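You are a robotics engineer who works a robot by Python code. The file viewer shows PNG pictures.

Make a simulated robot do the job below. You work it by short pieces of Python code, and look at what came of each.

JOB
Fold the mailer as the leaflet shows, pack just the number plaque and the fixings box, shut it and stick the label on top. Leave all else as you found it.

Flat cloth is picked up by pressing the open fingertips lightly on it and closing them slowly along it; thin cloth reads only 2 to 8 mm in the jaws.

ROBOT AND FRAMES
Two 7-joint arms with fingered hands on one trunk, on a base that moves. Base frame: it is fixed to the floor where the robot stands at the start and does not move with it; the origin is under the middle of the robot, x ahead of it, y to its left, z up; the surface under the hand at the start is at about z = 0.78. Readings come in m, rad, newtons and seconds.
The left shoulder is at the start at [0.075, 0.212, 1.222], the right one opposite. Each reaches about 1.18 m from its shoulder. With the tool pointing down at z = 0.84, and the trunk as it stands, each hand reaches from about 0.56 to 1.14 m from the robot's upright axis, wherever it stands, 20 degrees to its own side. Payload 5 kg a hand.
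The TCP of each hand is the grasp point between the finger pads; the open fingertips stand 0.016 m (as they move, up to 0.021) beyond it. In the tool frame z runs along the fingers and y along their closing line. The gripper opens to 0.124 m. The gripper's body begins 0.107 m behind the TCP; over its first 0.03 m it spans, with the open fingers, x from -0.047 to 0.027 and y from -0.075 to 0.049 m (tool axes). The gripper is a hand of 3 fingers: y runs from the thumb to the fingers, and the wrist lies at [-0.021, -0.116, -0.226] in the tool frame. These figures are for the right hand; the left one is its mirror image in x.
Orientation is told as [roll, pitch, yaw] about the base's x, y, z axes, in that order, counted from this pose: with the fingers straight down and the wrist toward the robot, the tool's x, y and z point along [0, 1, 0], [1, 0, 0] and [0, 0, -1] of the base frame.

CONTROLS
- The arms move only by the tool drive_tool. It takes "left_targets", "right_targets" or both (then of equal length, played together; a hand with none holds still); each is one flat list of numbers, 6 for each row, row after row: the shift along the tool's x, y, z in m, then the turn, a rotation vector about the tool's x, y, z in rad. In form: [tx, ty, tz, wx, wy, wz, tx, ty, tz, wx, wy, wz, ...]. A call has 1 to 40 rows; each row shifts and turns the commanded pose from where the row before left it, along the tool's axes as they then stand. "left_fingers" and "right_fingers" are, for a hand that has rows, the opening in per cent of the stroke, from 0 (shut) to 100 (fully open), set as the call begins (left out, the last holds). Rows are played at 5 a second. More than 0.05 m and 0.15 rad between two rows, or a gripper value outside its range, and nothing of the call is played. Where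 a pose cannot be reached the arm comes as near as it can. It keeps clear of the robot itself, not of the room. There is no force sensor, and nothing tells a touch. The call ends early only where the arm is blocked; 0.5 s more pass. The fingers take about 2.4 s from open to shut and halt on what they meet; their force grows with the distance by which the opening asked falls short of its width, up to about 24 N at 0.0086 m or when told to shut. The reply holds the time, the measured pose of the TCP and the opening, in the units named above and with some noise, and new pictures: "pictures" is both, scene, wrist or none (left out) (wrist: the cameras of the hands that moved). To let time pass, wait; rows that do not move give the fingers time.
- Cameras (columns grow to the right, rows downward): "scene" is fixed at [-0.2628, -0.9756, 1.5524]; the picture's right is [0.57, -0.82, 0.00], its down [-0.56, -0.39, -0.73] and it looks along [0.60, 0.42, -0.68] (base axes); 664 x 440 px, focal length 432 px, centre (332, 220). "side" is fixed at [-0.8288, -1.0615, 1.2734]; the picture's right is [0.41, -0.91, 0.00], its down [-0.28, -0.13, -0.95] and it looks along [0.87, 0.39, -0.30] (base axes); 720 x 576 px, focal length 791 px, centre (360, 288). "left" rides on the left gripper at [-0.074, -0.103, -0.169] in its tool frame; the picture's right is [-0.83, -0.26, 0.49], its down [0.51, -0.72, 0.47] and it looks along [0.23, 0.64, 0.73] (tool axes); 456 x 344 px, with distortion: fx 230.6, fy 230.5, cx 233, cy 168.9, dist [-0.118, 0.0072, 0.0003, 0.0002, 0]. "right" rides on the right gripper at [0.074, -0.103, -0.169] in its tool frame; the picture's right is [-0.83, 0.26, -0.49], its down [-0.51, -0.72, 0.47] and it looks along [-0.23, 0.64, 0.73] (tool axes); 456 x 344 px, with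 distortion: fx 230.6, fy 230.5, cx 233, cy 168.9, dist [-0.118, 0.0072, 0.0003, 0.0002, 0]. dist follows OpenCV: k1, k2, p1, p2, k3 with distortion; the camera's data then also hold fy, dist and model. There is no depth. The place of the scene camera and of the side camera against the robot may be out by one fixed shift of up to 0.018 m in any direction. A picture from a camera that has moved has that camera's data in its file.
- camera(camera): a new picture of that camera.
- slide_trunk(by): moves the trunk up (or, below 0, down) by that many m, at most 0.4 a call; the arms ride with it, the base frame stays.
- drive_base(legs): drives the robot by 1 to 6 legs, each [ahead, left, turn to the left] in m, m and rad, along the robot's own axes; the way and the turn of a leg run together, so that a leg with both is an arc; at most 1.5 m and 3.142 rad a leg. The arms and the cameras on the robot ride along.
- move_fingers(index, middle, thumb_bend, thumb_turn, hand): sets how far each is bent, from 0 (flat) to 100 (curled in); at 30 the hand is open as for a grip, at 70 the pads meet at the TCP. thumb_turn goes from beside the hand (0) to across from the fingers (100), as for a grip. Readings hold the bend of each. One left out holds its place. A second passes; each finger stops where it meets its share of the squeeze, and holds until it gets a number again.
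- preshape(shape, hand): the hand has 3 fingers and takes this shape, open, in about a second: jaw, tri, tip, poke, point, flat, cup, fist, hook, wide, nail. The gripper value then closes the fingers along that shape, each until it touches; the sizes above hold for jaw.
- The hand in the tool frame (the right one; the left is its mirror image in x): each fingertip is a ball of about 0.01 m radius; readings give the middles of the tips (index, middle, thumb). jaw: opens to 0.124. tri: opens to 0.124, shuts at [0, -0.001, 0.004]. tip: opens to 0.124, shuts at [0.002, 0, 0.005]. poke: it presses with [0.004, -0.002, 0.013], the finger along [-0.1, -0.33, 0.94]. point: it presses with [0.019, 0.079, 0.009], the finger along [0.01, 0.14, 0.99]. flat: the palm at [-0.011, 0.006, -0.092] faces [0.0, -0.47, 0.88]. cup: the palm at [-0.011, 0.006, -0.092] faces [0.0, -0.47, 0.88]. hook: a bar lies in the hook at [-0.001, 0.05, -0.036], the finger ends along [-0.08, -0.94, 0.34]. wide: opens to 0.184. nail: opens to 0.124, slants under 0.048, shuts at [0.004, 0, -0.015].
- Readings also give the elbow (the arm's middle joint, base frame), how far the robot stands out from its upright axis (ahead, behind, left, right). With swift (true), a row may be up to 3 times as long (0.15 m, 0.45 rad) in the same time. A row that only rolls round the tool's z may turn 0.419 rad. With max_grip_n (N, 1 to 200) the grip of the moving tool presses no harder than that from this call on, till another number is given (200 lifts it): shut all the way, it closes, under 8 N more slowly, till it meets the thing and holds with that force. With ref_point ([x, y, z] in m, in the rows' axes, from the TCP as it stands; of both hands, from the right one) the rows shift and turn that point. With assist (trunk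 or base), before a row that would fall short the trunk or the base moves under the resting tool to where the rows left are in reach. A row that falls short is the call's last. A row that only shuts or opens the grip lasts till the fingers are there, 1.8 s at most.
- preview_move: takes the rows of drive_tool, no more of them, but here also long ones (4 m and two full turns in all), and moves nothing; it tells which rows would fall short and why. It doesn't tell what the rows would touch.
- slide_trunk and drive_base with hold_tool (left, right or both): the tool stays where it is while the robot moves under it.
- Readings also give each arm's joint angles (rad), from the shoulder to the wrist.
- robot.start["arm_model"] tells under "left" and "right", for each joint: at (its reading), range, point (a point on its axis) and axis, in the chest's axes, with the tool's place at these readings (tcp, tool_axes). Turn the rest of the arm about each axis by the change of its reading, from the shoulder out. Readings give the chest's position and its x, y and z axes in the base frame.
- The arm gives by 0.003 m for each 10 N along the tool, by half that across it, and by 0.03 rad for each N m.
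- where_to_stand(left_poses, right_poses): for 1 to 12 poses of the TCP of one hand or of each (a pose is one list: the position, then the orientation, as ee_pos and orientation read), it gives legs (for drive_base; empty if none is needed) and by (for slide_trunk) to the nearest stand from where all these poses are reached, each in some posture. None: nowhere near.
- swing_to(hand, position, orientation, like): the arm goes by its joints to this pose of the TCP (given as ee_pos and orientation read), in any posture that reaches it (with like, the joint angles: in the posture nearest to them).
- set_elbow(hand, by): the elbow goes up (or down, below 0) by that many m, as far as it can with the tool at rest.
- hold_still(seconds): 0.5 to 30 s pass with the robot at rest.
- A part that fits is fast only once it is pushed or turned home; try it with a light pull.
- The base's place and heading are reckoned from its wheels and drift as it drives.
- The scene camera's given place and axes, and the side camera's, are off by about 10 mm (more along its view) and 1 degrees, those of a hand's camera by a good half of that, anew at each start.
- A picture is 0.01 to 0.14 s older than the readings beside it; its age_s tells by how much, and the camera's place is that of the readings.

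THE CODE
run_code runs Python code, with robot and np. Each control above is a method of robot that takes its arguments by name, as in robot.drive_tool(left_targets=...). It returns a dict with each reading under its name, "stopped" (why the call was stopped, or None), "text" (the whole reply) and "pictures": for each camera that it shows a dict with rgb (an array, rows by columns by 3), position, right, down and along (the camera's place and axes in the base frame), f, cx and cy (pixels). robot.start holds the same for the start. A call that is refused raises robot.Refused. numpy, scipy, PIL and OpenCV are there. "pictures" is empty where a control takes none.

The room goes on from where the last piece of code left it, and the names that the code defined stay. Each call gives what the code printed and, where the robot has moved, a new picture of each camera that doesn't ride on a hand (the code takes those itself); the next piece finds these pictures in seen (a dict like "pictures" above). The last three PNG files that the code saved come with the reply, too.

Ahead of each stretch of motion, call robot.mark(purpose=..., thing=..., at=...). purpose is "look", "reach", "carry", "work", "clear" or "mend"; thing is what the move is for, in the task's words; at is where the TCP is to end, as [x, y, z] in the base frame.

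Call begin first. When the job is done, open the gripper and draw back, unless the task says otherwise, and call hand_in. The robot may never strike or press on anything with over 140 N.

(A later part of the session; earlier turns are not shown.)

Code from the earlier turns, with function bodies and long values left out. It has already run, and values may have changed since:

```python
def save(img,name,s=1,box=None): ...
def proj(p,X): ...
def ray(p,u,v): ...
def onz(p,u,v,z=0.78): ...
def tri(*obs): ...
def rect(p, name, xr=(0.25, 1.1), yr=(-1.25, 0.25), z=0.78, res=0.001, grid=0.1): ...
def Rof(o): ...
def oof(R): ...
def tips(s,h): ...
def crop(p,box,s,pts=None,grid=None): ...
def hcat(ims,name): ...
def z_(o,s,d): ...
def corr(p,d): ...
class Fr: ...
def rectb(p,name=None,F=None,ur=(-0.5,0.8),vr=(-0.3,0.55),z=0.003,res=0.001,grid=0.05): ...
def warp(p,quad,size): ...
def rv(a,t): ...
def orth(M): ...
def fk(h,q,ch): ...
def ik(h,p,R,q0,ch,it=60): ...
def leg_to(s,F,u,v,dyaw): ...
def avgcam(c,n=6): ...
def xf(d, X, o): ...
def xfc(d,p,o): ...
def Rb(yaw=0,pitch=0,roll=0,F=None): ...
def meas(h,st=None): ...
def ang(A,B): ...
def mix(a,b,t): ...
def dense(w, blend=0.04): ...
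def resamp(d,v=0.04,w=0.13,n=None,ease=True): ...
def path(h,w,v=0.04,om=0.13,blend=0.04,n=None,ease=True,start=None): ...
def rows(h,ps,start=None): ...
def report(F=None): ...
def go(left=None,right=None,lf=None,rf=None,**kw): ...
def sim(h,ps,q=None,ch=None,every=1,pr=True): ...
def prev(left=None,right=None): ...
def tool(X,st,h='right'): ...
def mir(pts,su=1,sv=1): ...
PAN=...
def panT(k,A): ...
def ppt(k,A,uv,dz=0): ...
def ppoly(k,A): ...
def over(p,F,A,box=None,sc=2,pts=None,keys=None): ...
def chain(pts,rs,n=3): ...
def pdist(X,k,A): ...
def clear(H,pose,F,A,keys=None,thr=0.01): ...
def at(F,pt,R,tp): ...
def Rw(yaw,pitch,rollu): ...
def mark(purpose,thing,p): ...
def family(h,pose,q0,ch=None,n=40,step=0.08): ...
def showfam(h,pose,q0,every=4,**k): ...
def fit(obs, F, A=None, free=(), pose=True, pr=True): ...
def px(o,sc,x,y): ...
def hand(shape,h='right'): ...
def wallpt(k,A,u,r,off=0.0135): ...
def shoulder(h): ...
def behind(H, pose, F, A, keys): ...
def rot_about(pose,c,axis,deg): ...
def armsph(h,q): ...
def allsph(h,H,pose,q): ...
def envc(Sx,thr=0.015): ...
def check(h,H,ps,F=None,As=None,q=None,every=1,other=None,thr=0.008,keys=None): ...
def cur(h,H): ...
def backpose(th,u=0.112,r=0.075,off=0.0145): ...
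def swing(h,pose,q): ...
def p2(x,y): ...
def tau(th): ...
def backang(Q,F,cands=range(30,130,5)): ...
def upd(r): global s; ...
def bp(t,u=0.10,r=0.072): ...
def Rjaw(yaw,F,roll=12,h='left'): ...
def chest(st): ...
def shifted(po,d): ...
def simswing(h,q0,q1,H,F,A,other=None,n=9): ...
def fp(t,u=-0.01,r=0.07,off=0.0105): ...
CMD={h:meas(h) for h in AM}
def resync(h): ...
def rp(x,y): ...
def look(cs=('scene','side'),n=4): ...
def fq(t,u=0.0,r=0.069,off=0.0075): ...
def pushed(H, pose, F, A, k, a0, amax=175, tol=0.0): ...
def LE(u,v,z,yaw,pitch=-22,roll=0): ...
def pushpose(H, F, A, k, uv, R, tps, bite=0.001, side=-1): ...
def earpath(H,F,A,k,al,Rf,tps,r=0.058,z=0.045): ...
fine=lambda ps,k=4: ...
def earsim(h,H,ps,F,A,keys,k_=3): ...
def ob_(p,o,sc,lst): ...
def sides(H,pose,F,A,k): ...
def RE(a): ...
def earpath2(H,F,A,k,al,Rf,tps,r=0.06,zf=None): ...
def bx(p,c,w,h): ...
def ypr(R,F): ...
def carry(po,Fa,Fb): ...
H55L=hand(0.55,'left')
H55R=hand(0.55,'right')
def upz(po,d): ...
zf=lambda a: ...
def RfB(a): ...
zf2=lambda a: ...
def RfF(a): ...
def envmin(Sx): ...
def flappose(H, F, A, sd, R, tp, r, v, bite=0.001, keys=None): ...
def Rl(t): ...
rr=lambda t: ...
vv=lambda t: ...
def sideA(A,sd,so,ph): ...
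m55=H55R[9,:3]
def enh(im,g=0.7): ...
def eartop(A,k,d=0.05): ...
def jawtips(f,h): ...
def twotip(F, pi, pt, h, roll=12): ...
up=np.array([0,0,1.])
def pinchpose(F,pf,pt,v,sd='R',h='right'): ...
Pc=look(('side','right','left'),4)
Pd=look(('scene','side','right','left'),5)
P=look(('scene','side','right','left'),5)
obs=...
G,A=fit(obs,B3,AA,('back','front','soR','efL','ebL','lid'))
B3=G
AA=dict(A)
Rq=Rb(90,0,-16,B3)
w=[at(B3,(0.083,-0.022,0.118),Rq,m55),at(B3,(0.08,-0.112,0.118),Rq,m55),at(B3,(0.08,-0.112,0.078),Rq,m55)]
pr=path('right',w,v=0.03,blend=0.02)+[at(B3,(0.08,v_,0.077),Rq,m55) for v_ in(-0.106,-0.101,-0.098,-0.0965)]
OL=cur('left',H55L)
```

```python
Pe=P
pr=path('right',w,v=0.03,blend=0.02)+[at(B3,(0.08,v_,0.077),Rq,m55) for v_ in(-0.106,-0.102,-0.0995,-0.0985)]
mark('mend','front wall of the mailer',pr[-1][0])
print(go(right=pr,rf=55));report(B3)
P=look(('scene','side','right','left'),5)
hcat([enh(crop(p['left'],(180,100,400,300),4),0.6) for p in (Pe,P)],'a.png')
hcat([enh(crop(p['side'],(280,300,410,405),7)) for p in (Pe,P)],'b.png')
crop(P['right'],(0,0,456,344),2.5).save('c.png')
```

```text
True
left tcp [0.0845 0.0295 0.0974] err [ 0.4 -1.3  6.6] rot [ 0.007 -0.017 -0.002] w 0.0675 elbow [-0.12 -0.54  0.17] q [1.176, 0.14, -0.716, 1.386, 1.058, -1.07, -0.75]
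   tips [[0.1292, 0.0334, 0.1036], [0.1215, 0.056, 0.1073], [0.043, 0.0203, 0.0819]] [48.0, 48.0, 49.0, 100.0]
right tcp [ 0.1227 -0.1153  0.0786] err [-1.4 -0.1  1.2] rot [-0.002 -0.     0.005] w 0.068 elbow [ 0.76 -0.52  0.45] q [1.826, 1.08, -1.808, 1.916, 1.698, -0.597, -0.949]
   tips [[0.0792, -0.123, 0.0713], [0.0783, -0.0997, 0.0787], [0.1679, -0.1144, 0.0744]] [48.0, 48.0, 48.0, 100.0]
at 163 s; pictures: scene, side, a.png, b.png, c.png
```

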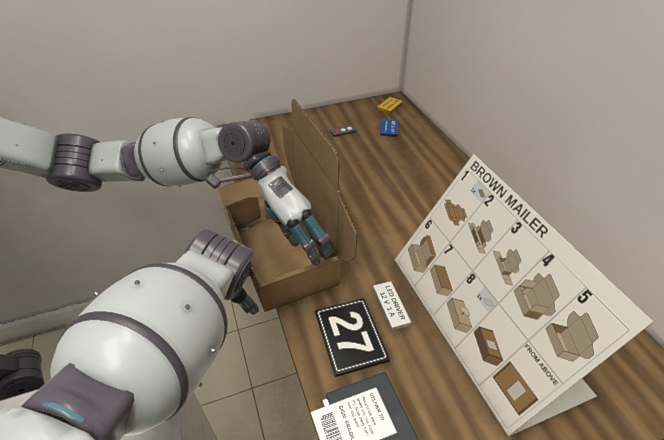

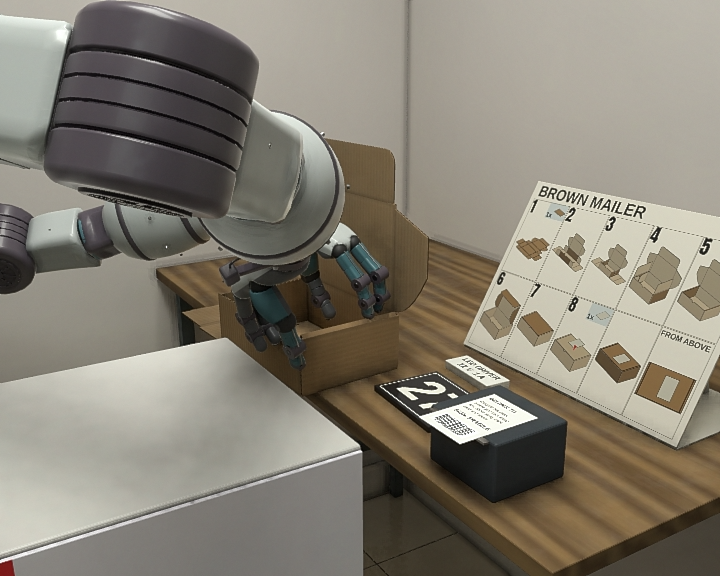

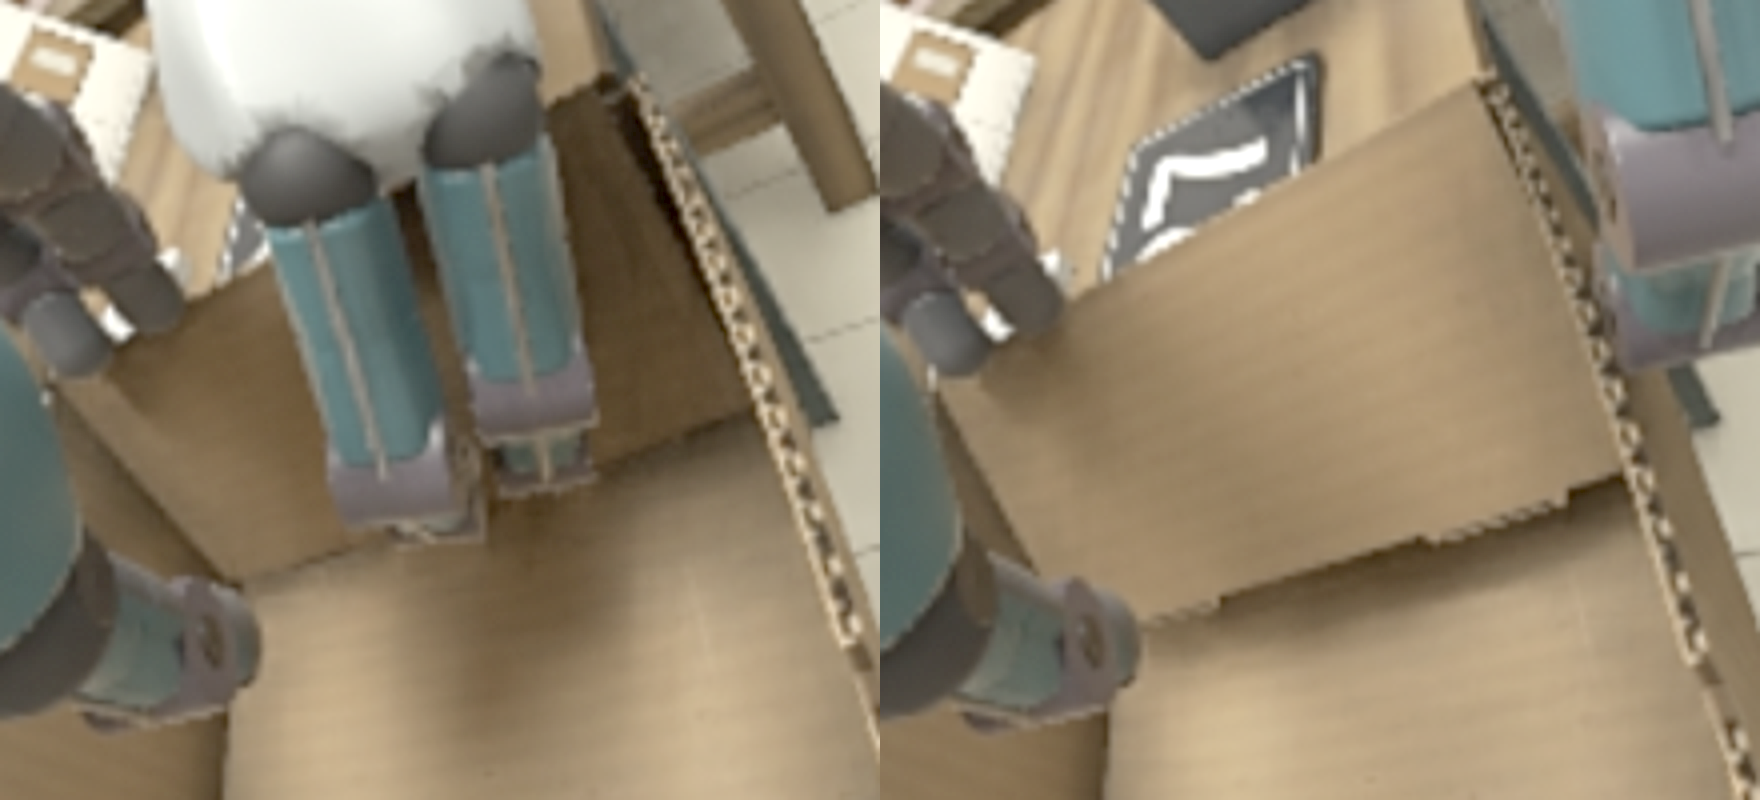

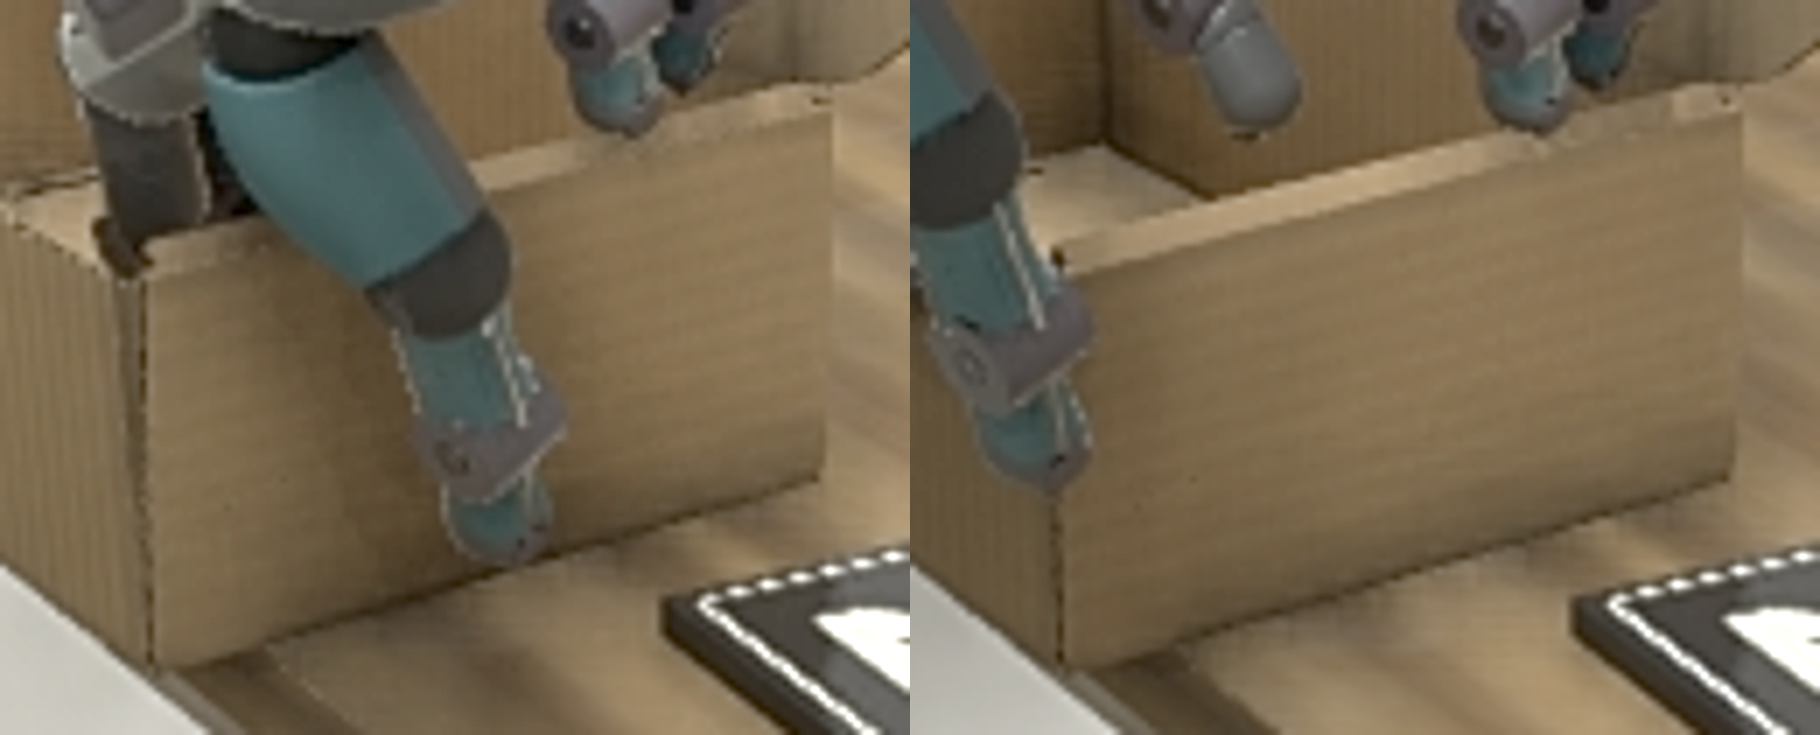

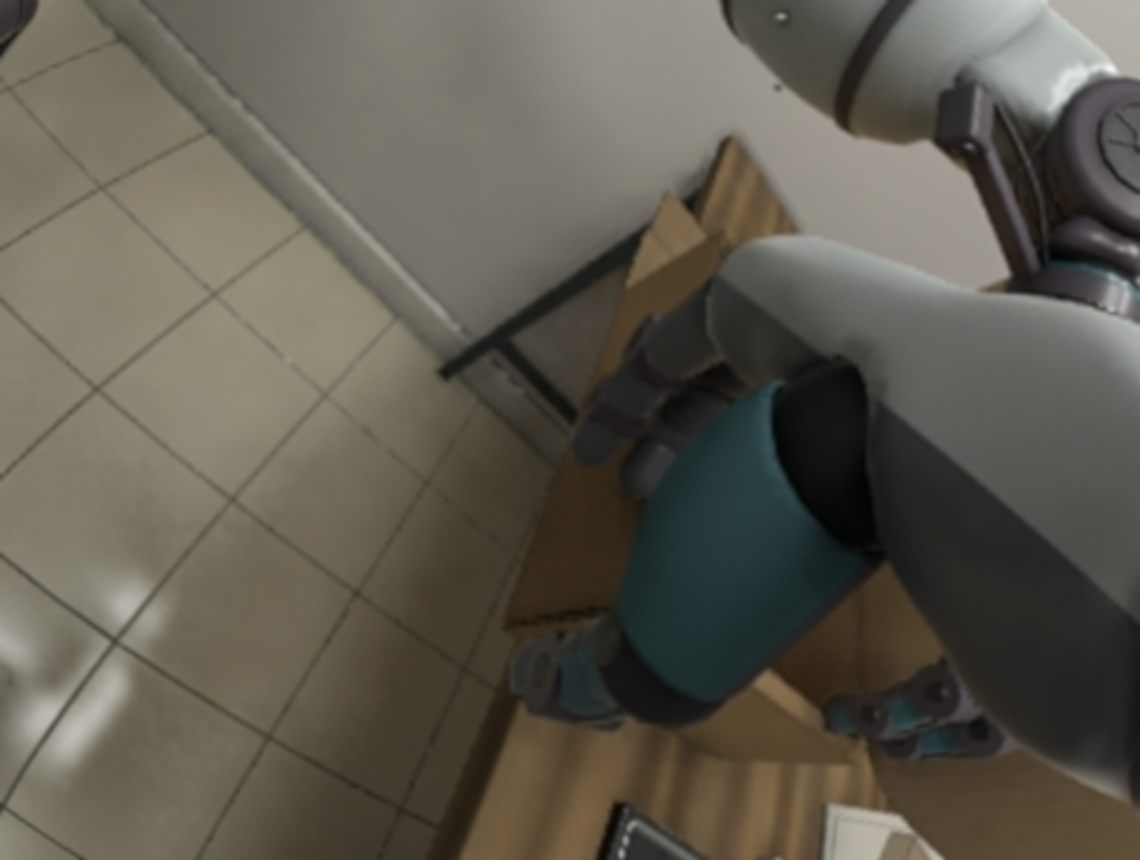

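```python
P=look(('scene','side','right','left'),10)
ims=[enh(crop(p['left'],(215,150,265,190),12),0.6) for p in (Pc,Pd,P)];hcat(ims,'a.png')
hcat([enh(crop(P['left'],(280,105,360,165),11),0.6),enh(crop(P['scene'],(260,250,350,320),10))],'b.png')
hcat([enh(crop(P['right'],(280,250,370,320),10)),enh(crop(P['side'],(365,300,410,335),20))],'c.png')
for p in (Pc,P): print(B3.l(p['left']['position']).round(3),B3.l(p['right']['position']).round(3),B3.l(p['side']['position']).round(3))
```

```text
[-0.03  -0.105  0.212] [ 0.233 -0.143  0.182] [ 1.038 -0.626  0.499]
[-0.029 -0.104  0.212] [ 0.224 -0.229  0.218] [ 1.038 -0.626  0.499]
at 163 s; pictures: a.png, b.png, c.png
```

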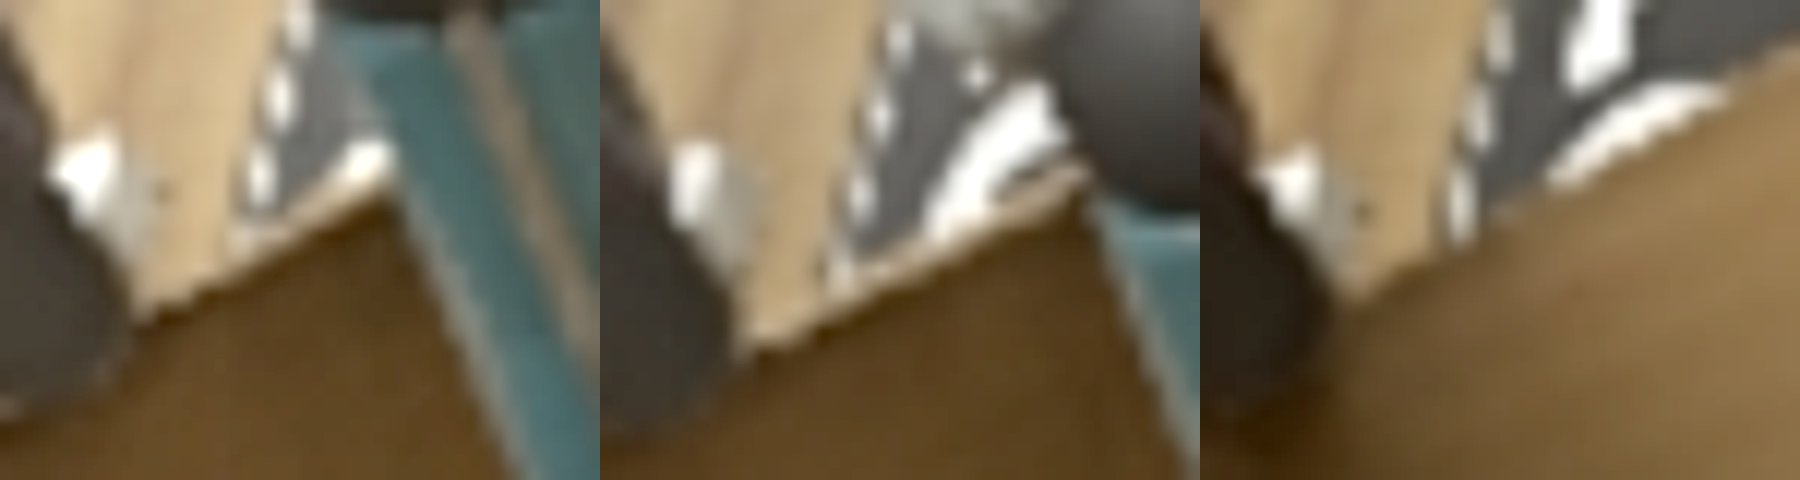

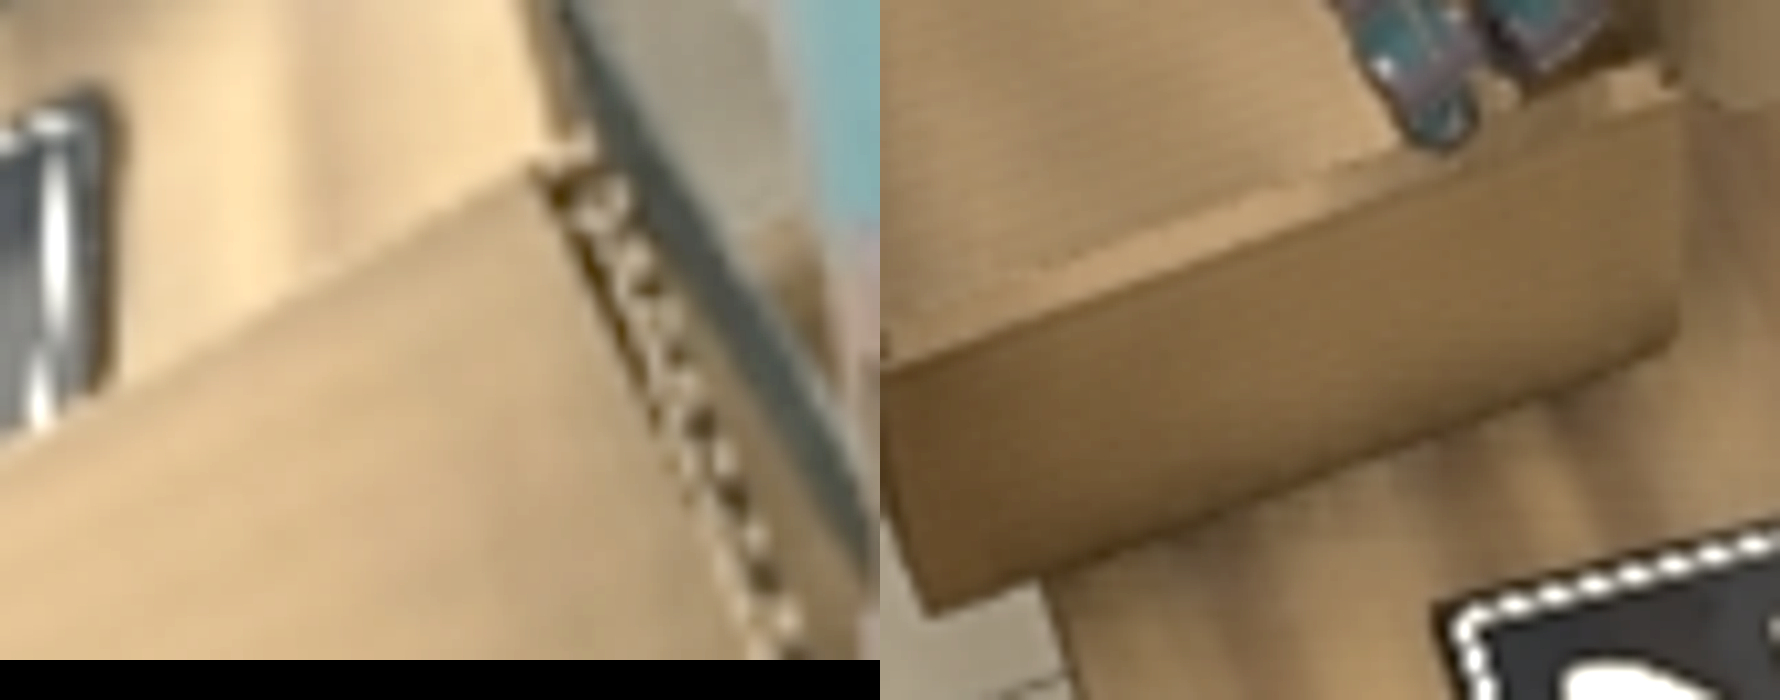

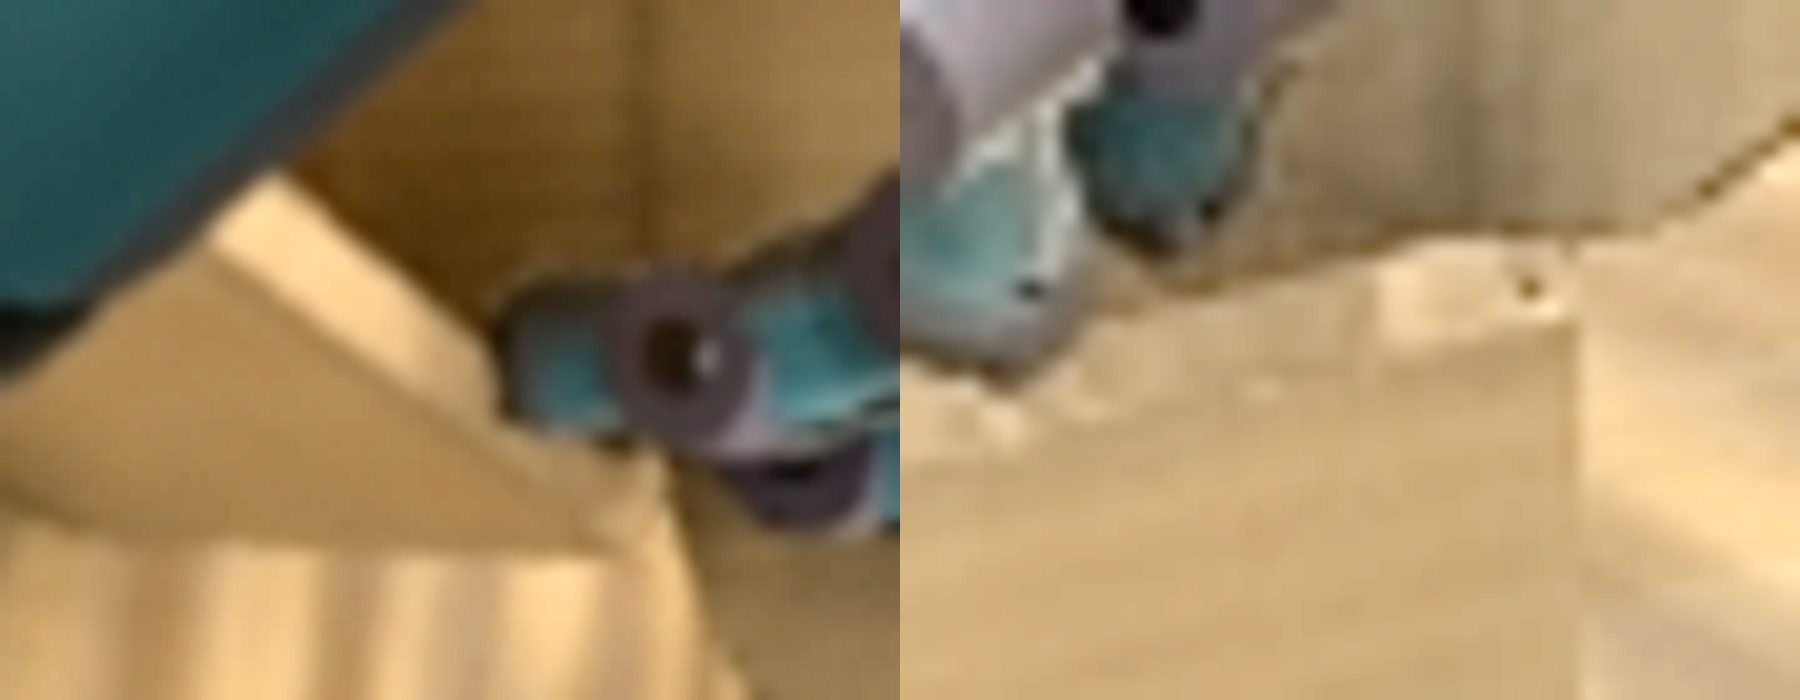

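```python
Rp=Rb(87,-1,-17,B3)
def Rpin(u,z,v=-0.0245): return at(B3,(u,v,z),Rp,(0,0,0.004))
w=[at(B3,(0.078,-0.110,0.09),Rq,m55),at(B3,(0.076,-0.106,0.122),Rq,m55),Rpin(0.121,0.118,-0.028),Rpin(0.121,0.052,-0.028)]
pr=path('right',w,v=0.03,blend=0.02)
Asp=dict(AA,stR=63,siR=80)
q=check('right',H55R,pr,B3,Asp,other=cur('left',H55L))
A_=dict(AA,front=88.3,back=88.6)
pe,pf=eartop(A_,'ebL',0.04),eartop(A_,'efL',0.04);print(pe,pf)
poA,fA=twotip(B3,pe+up*0.0115,pf+up*0.0115,'left',8);print(fA,ypr(poA[1],B3))
pl=path('left',[upz(CMD['left'],0.03),(B3.w((-0.03,0.0,0.16)),Rb(-40,8,9,B3)),upz(poA,0.035),upz(poA,0.012)],v=0.035,blend=0.04)
ql=check('left',hand(fA,'left'),pl,B3,Asp,other=allsph('right',H55R,pr[-1],q[-1]))
```

```text
0  m0.56 q [ 1.8  1.1 -1.8  2.   1.7 -0.6 -0.9] el [ 0.76 -0.53  0.45] {'front': (4, 9, 'out')}
1  m0.55 q [ 1.9  1.1 -1.8  2.   1.7 -0.6 -0.9] el [ 0.76 -0.53  0.46] {}
2  m0.61 q [ 1.9  1.1 -1.8  1.9  1.7 -0.7 -0.9] el [ 0.75 -0.52  0.46] {}
3  m0.68 q [ 1.9  1.  -1.8  1.8  1.7 -0.7 -0.9] el [ 0.74 -0.5   0.46] {'other': (33, 3, 21)}
4  m0.75 q [ 1.9  1.  -1.8  1.8  1.8 -0.7 -1. ] el [ 0.73 -0.49  0.46] {'other': (11, 2, 39)}
5  m0.79 q [ 1.8  1.  -1.8  1.7  1.8 -0.6 -1. ] el [ 0.72 -0.48  0.45] {'other': (9, 30, 38)}
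6  m0.79 q [ 1.8  1.  -1.8  1.7  1.8 -0.6 -1. ] el [ 0.71 -0.48  0.44] {'siR': (5, 19, 'out'), 'other': (14, 3, 25)}
7  m0.79 q [ 1.8  0.9 -1.8  1.7  1.8 -0.6 -1. ] el [ 0.71 -0.48  0.43] {'siR': (-3, 19, 'out'), 'other': (16, 3, 26)}
[-0.13570386  0.05038748  0.08561028] [-0.13944305 -0.05154155  0.08578469]
0.6607765165142359 [2.6 1.5 8. ]
0  m0.54 q [ 1.2  0.1 -0.7  1.4  1.  -1.1 -0.7] el [-0.12 -0.53  0.18] {'other': (22, 27, 3)}
1  m0.58 q [ 1.2  0.2 -0.7  1.5  0.9 -1.1 -0.5] el [-0.14 -0.54  0.17] {'other': (32, 29, 3)}
2  m0.61 q [ 1.2  0.2 -0.7  1.6  0.8 -1.2 -0.4] el [-0.15 -0.55  0.17] {'other': (38, 14, 30)}
3  m0.63 q [ 1.1  0.2 -0.7  1.7  0.7 -1.2 -0.2] el [-0.16 -0.56  0.16] {}
4  m0.65 q [ 1.1  0.2 -0.7  1.7  0.6 -1.3 -0.1] el [-0.17 -0.57  0.16] {}
5  m0.66 q [ 1.1  0.3 -0.7  1.8  0.5 -1.3  0. ] el [-0.17 -0.57  0.16] {}
6  m0.61 q [ 1.1  0.3 -0.7  1.8  0.4 -1.4  0.1] el [-0.17 -0.58  0.15] {}
7  m0.55 q [ 1.1  0.3 -0.7  1.8  0.3 -1.5  0.2] el [-0.17 -0.58  0.15] {}
8  m0.49 q [ 1.1  0.3 -0.6  1.8  0.3 -1.5  0.3] el [-0.17 -0.58  0.15] {}
9  m0.43 q [ 1.1  0.2 -0.6  1.8  0.2 -1.6  0.4] el [-0.17 -0.58  0.14] {}
10  m0.37 q [ 1.1  0.2 -0.6  1.8  0.1 -1.6  0.5] el [-0.17 -0.59  0.14] {}
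11  m0.34 q [ 1.1  0.2 -0.6  1.8  0.1 -1.7  0.5] el [-0.16 -0.59  0.14] {}
12  m0.36 q [ 1.   0.2 -0.6  1.8  0.1 -1.6  0.5] el [-0.16 -0.59  0.14] {}
at 163 s; pictures: none, as the robot has not moved
```

```python
VP=-0.036
w=[at(B3,(0.078,-0.110,0.09),Rq,m55),at(B3,(0.076,-0.106,0.122),Rq,m55),Rpin(0.121,0.118,VP-0.003),Rpin(0.121,0.054,VP)]
pr=path('right',w,v=0.03,blend=0.02)
q=check('right',H55R,pr,B3,Asp,other=cur('left',H55L),keys=['front','soR','stR'])
mark('mend','right inner wall of the mailer',pr[-1][0])
print(go(right=pr))
mark('mend','front and back walls of the mailer',poA[0])
print(go(left=[CMD['left']]*2+pl,right=[Rpin(0.119,0.052,VP),Rpin(0.117,0.05,VP)],rf=36,lf=fA*100));report(B3)
P=look(('scene','side','right','left'),4)
hcat([over(P['right'],B3,Asp,None,2),over(P['left'],B3,Asp,None,2)],'a.png')
hcat([enh(crop(P['left'],(200,130,330,344),4)),enh(crop(P['scene'],(210,160,310,230),10))],'b.png')
```

```text
0  m0.56 q [ 1.8  1.1 -1.8  2.   1.7 -0.6 -0.9] el [ 0.76 -0.53  0.45] {'front': (4, 9, 'out')}
1  m0.55 q [ 1.9  1.1 -1.8  2.   1.7 -0.6 -0.9] el [ 0.76 -0.53  0.46] {}
2  m0.60 q [ 1.9  1.1 -1.8  1.9  1.7 -0.7 -0.9] el [ 0.75 -0.52  0.46] {}
3  m0.66 q [ 1.9  1.  -1.8  1.9  1.7 -0.7 -0.9] el [ 0.74 -0.51  0.46] {'other': (39, 3, 21)}
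4  m0.73 q [ 1.9  1.  -1.8  1.8  1.7 -0.7 -0.9] el [ 0.73 -0.49  0.46] {'other': (19, 3, 22)}
5  m0.76 q [ 1.8  1.  -1.8  1.7  1.7 -0.6 -1. ] el [ 0.72 -0.49  0.45] {'other': (18, 3, 23)}
6  m0.78 q [ 1.8  1.  -1.8  1.7  1.7 -0.6 -1. ] el [ 0.72 -0.49  0.44] {'other': (21, 3, 25)}
7  m0.78 q [ 1.8  1.  -1.8  1.7  1.7 -0.6 -1. ] el [ 0.72 -0.49  0.44] {'other': (23, 3, 25)}
True
True
left tcp [-0.1408  0.0015  0.1119] err [ 0.6  1.8 -1.4] rot [ 0.002 -0.005 -0.   ] w 0.0798 elbow [-0.18 -0.59  0.14] q [1.072, 0.269, -0.66, 1.765, 0.117, -1.642, 0.592]
   tips [[-0.1345, 0.0533, 0.1076], [-0.1602, 0.0507, 0.1104], [-0.1393, -0.0505, 0.1066]] [43.0, 44.0, 45.0, 99.0]
right tcp [ 0.1164 -0.0355  0.0551] err [-0.5  1.7  1.3] rot [-0.001  0.    -0.   ] w 0.0442 elbow [ 0.71 -0.48  0.43] q [1.808, 0.953, -1.792, 1.716, 1.737, -0.585, -0.981]
   tips [[0.0825, -0.04, 0.0482], [0.0848, -0.0176, 0.0541], [0.1487, -0.0362, 0.0513]] [55.0, 56.0, 56.0, 100.0]
at 169 s; pictures: scene, side, a.png, b.png
```

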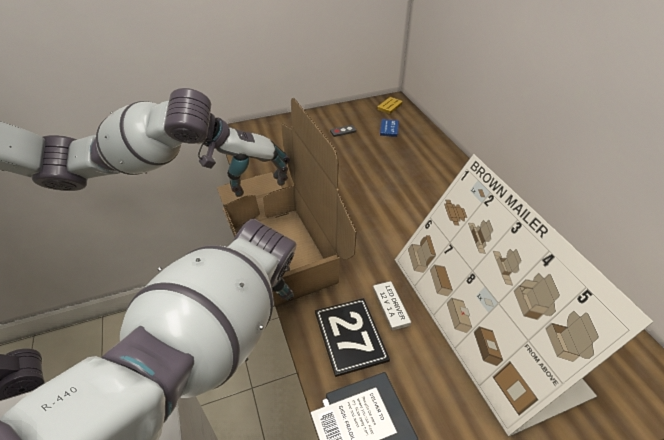

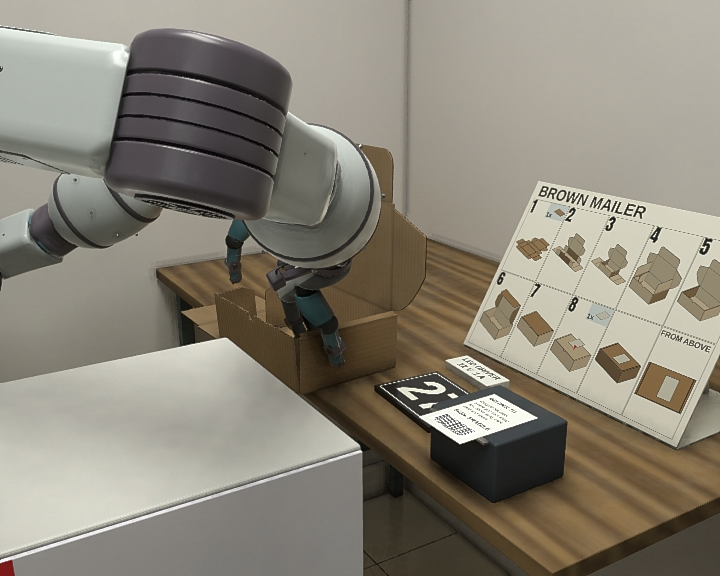

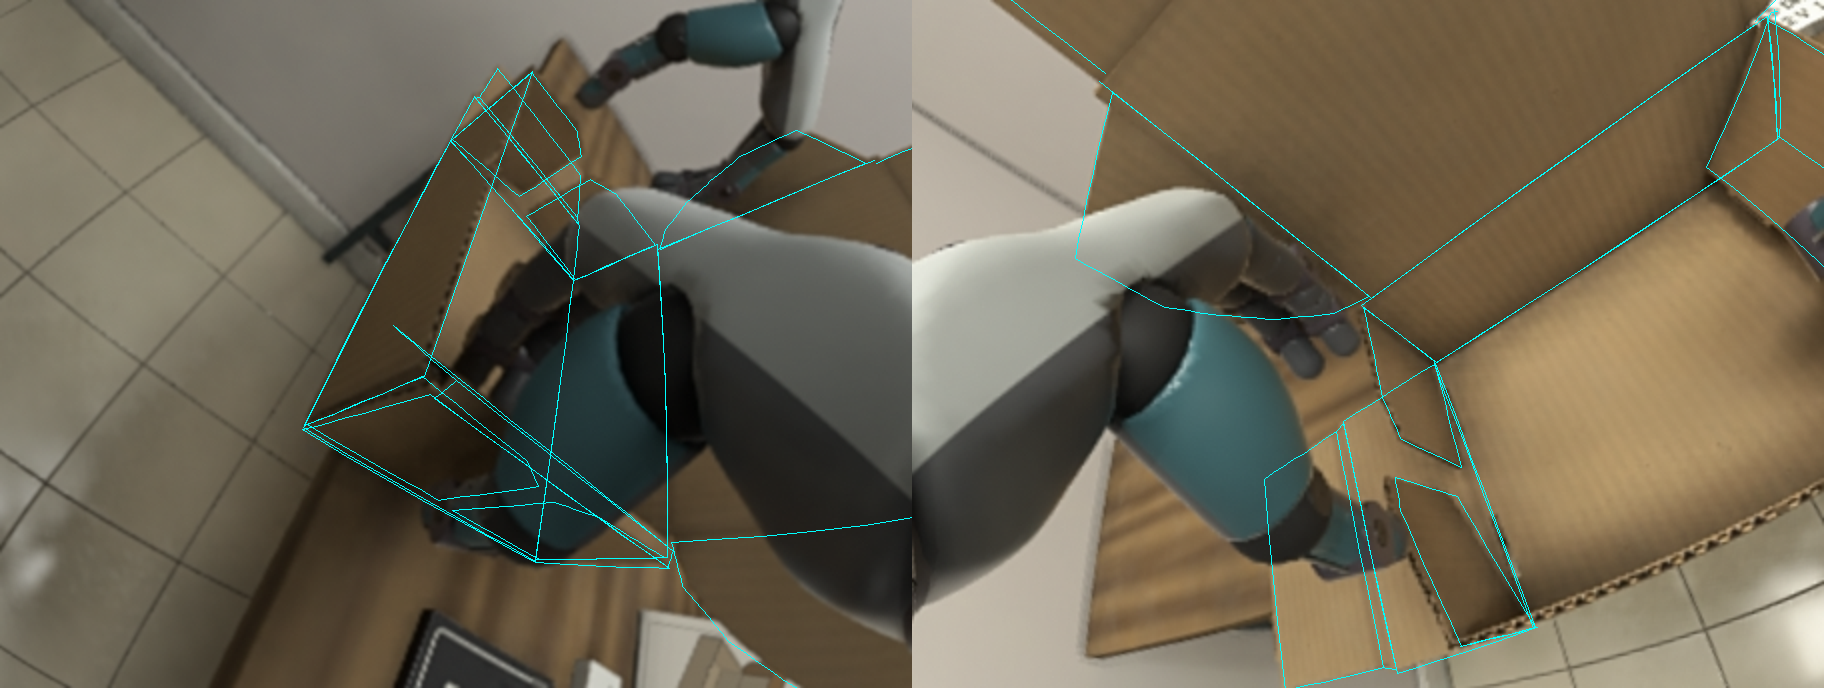

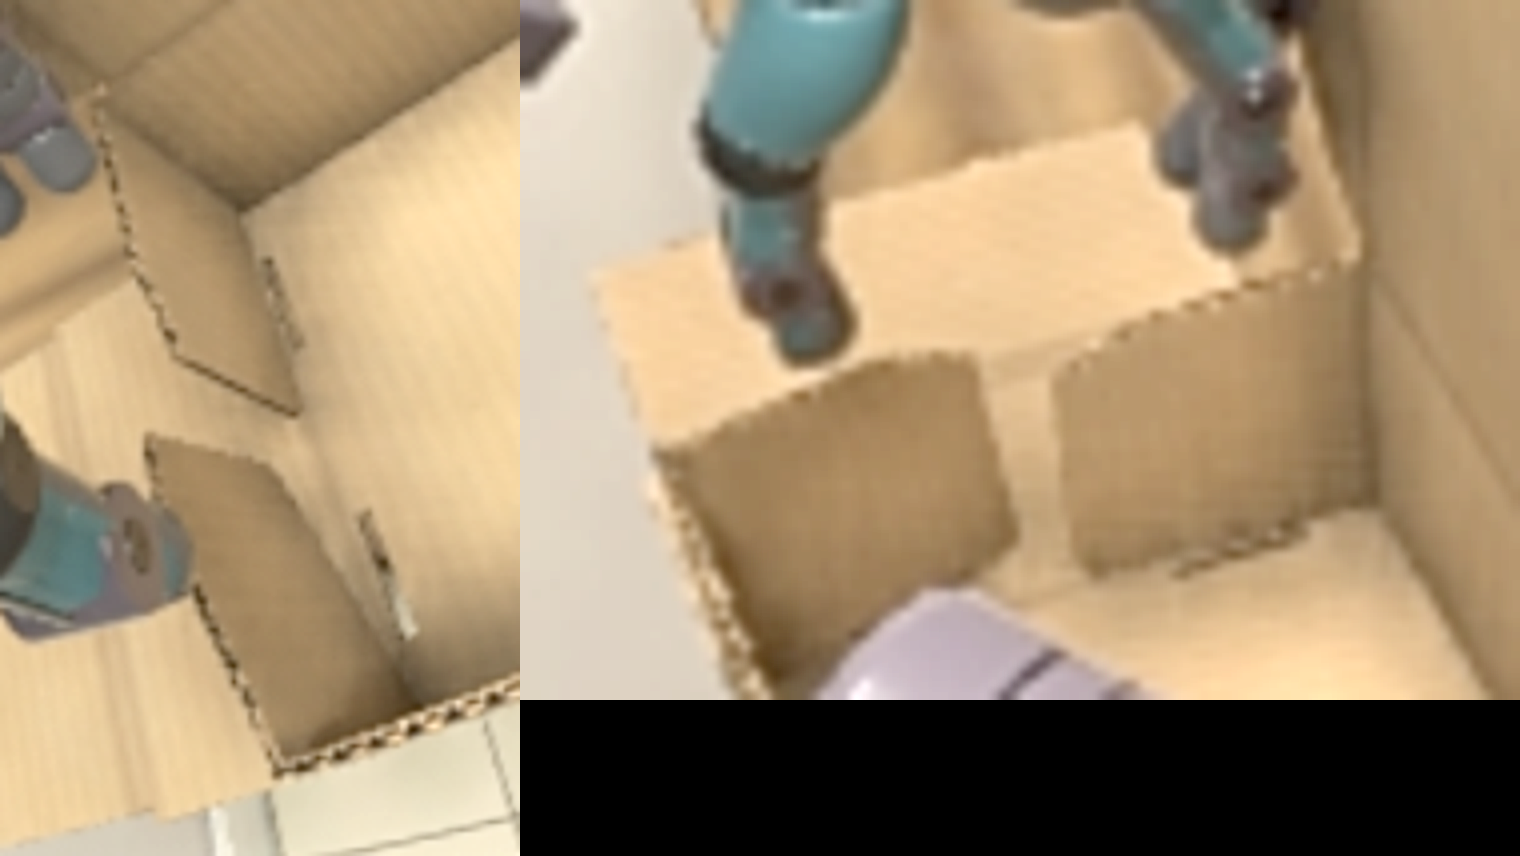

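```python
obs=ob_(P['left'],(200,130),4,[('ebL',(-0.211,0.091),301,412),('ebL',(-0.211,0.157),178,355),('base',(-0.131,0.088),242,213),('efL',(-0.211,-0.091),270,466),('efL',(-0.211,-0.157),153,437),('front',(-0.13,-0.174),285,762)])
obs+=ob_(P['scene'],(210,160),10,[('efL',(-0.211,-0.091),1020-520,540),('efL',(-0.211,-0.157),975-520,355),('ebL',(-0.211,0.157),1055-520,372),('ebL',(-0.211,0.091),1085-520,580),('front',(-0.13,-0.174),657-520,450),('base',(-0.131,0.088),1378-520,505)])
obs+=ob_(P['right'],(0,0),2,[('base',(0.133,-0.088),303,424)])
G,A=fit(obs,B3,AA,('back','front','efL','ebL'))
pe,pf=eartop(A,'ebL',0.04),eartop(A,'efL',0.04);print(pe,pf)
poB,fB=twotip(G,pe+up*0.0105,pf+up*0.0105,'left',8)
poC,fC=twotip(G,pe+[0,-0.004,0.006],pf+[0,0.004,0.006],'left',8);print(fB,fC)
cor=B3.d([-0.0003,-0.001,0]);poB=shifted(poB,cor);poC=shifted(poC,cor)
print(go(left=[upz(poB,0.004),poB]))
print(go(left=[mix(poB,poC,0.5),poC],lf=fC*100));report(B3)
P=look(('scene','side','right','left'),4)
hcat([enh(crop(P['left'],(200,130,330,344),4)),enh(crop(P['left'],(376,0,456,130),7)),enh(crop(P['scene'],(210,160,310,230),7))],'b.png')
```

```text
res [[-0.6, 0.0], [0.3, 0.1], [0.0, -1.6], [1.8, 2.7], [-0.4, 0.3], [-1.3, 1.7], [0.1, 1.3], [0.6, 0.8], [1.2, 0.9], [1.3, -0.7], [1.8, 0.3], [1.9, -0.0], [0.1, 0.5]] 
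frame [ 0.1694 -0.136   0.    ] yaw 3.89 {'back': 90.2, 'front': 88.2, 'ebR': 90.0, 'efL': 76.9, 'ebL': 85.8, 'soL': 0.0, 'lid': -0.7, 'efR': 90.0, 'soR': 87.5, 'stR': 90.0, 'siR': 90.0}
[-0.13443158  0.04796306  0.08454201] [-0.14055418 -0.05193811  0.08582417]
0.6451482685704405 0.5794979233608953
True
True
left tcp [-0.1423 -0.0034  0.0999] err [ 1.6 -2.   4.5] rot [-0.002 -0.003 -0.002] w 0.0574 elbow [-0.18 -0.59  0.14] q [1.058, 0.281, -0.66, 1.759, 0.14, -1.618, 0.565]
   tips [[-0.1341, 0.0314, 0.0955], [-0.1583, 0.0367, 0.0987], [-0.1421, -0.0386, 0.0966]] [54.0, 50.0, 53.0, 100.0]
right tcp [ 0.1159 -0.0371  0.0543] err [-1.   0.   0.5] rot [ 0.     0.    -0.001] w 0.0438 elbow [ 0.71 -0.48  0.44] q [1.806, 0.953, -1.792, 1.716, 1.737, -0.585, -0.983]
   tips [[0.0823, -0.0422, 0.0469], [0.0843, -0.0192, 0.0533], [0.1483, -0.0379, 0.0505]] [55.0, 56.0, 56.0, 100.0]
at 171 s; pictures: scene, side, b.png
```

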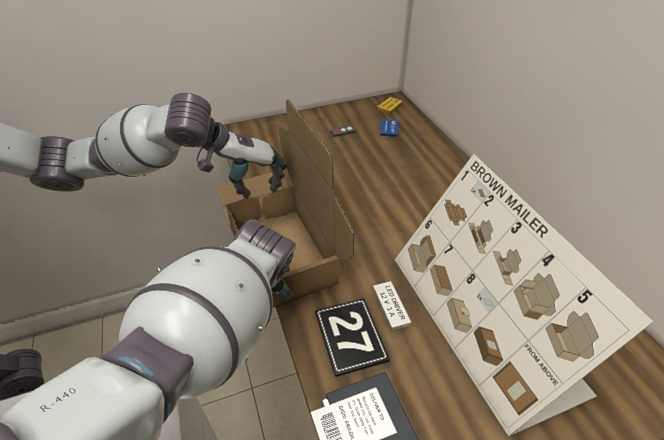

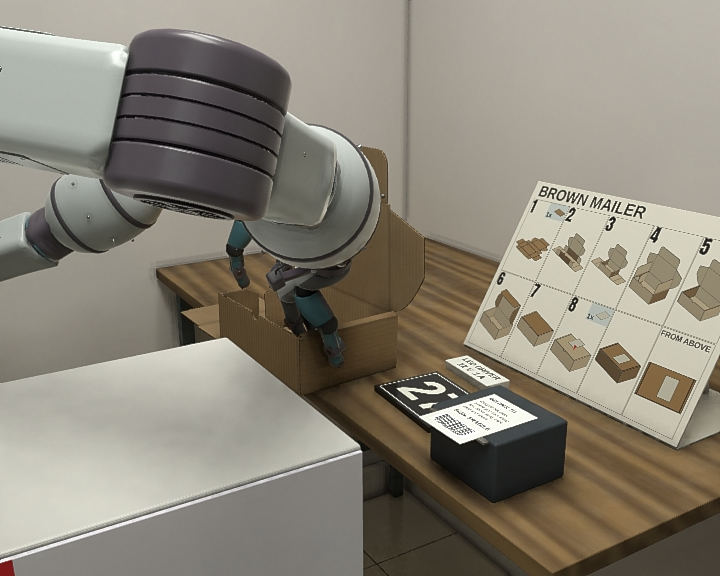

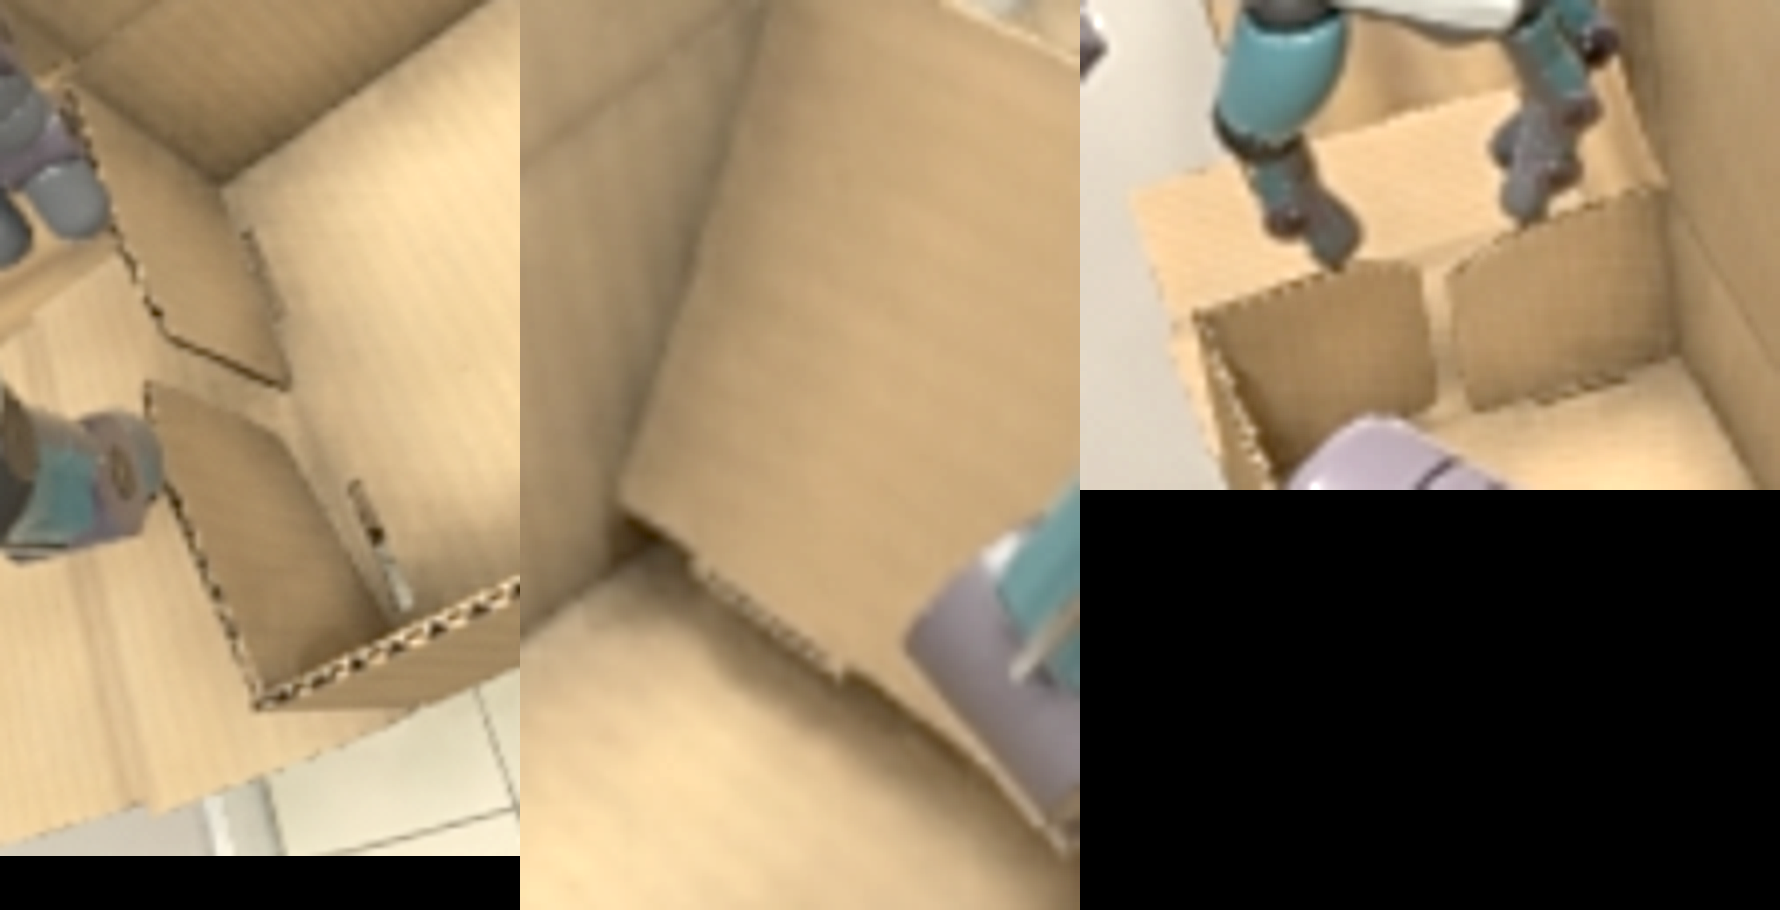

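```python
import inspect
P=look(('scene','side','left','right'),4)
report(B3)
hcat([crop(P['scene'],(200,100,560,380),3)],'a.png')
hcat([crop(P['left'],(0,0,456,344),2),crop(P['right'],(0,0,456,344),2)],'b.png')
hcat([crop(P['side'],(200,150,620,450),2.5)],'c.png')
```

```text
left tcp [-0.1423 -0.0034  0.0999] err [ 1.6 -2.   4.5] rot [-0.002 -0.003 -0.002] w 0.0574 elbow [-0.18 -0.59  0.14] q [1.058, 0.281, -0.66, 1.759, 0.14, -1.618, 0.565]
   tips [[-0.1341, 0.0314, 0.0955], [-0.1583, 0.0367, 0.0987], [-0.1421, -0.0386, 0.0966]] [54.0, 50.0, 53.0, 100.0]
right tcp [ 0.1159 -0.0371  0.0543] err [-1.   0.   0.5] rot [ 0.     0.    -0.001] w 0.0438 elbow [ 0.71 -0.48  0.44] q [1.806, 0.953, -1.792, 1.716, 1.737, -0.585, -0.983]
   tips [[0.0823, -0.0422, 0.0469], [0.0843, -0.0192, 0.0533], [0.1483, -0.0379, 0.0505]] [55.0, 56.0, 56.0, 100.0]
at 171 s; pictures: a.png, b.png, c.png
```

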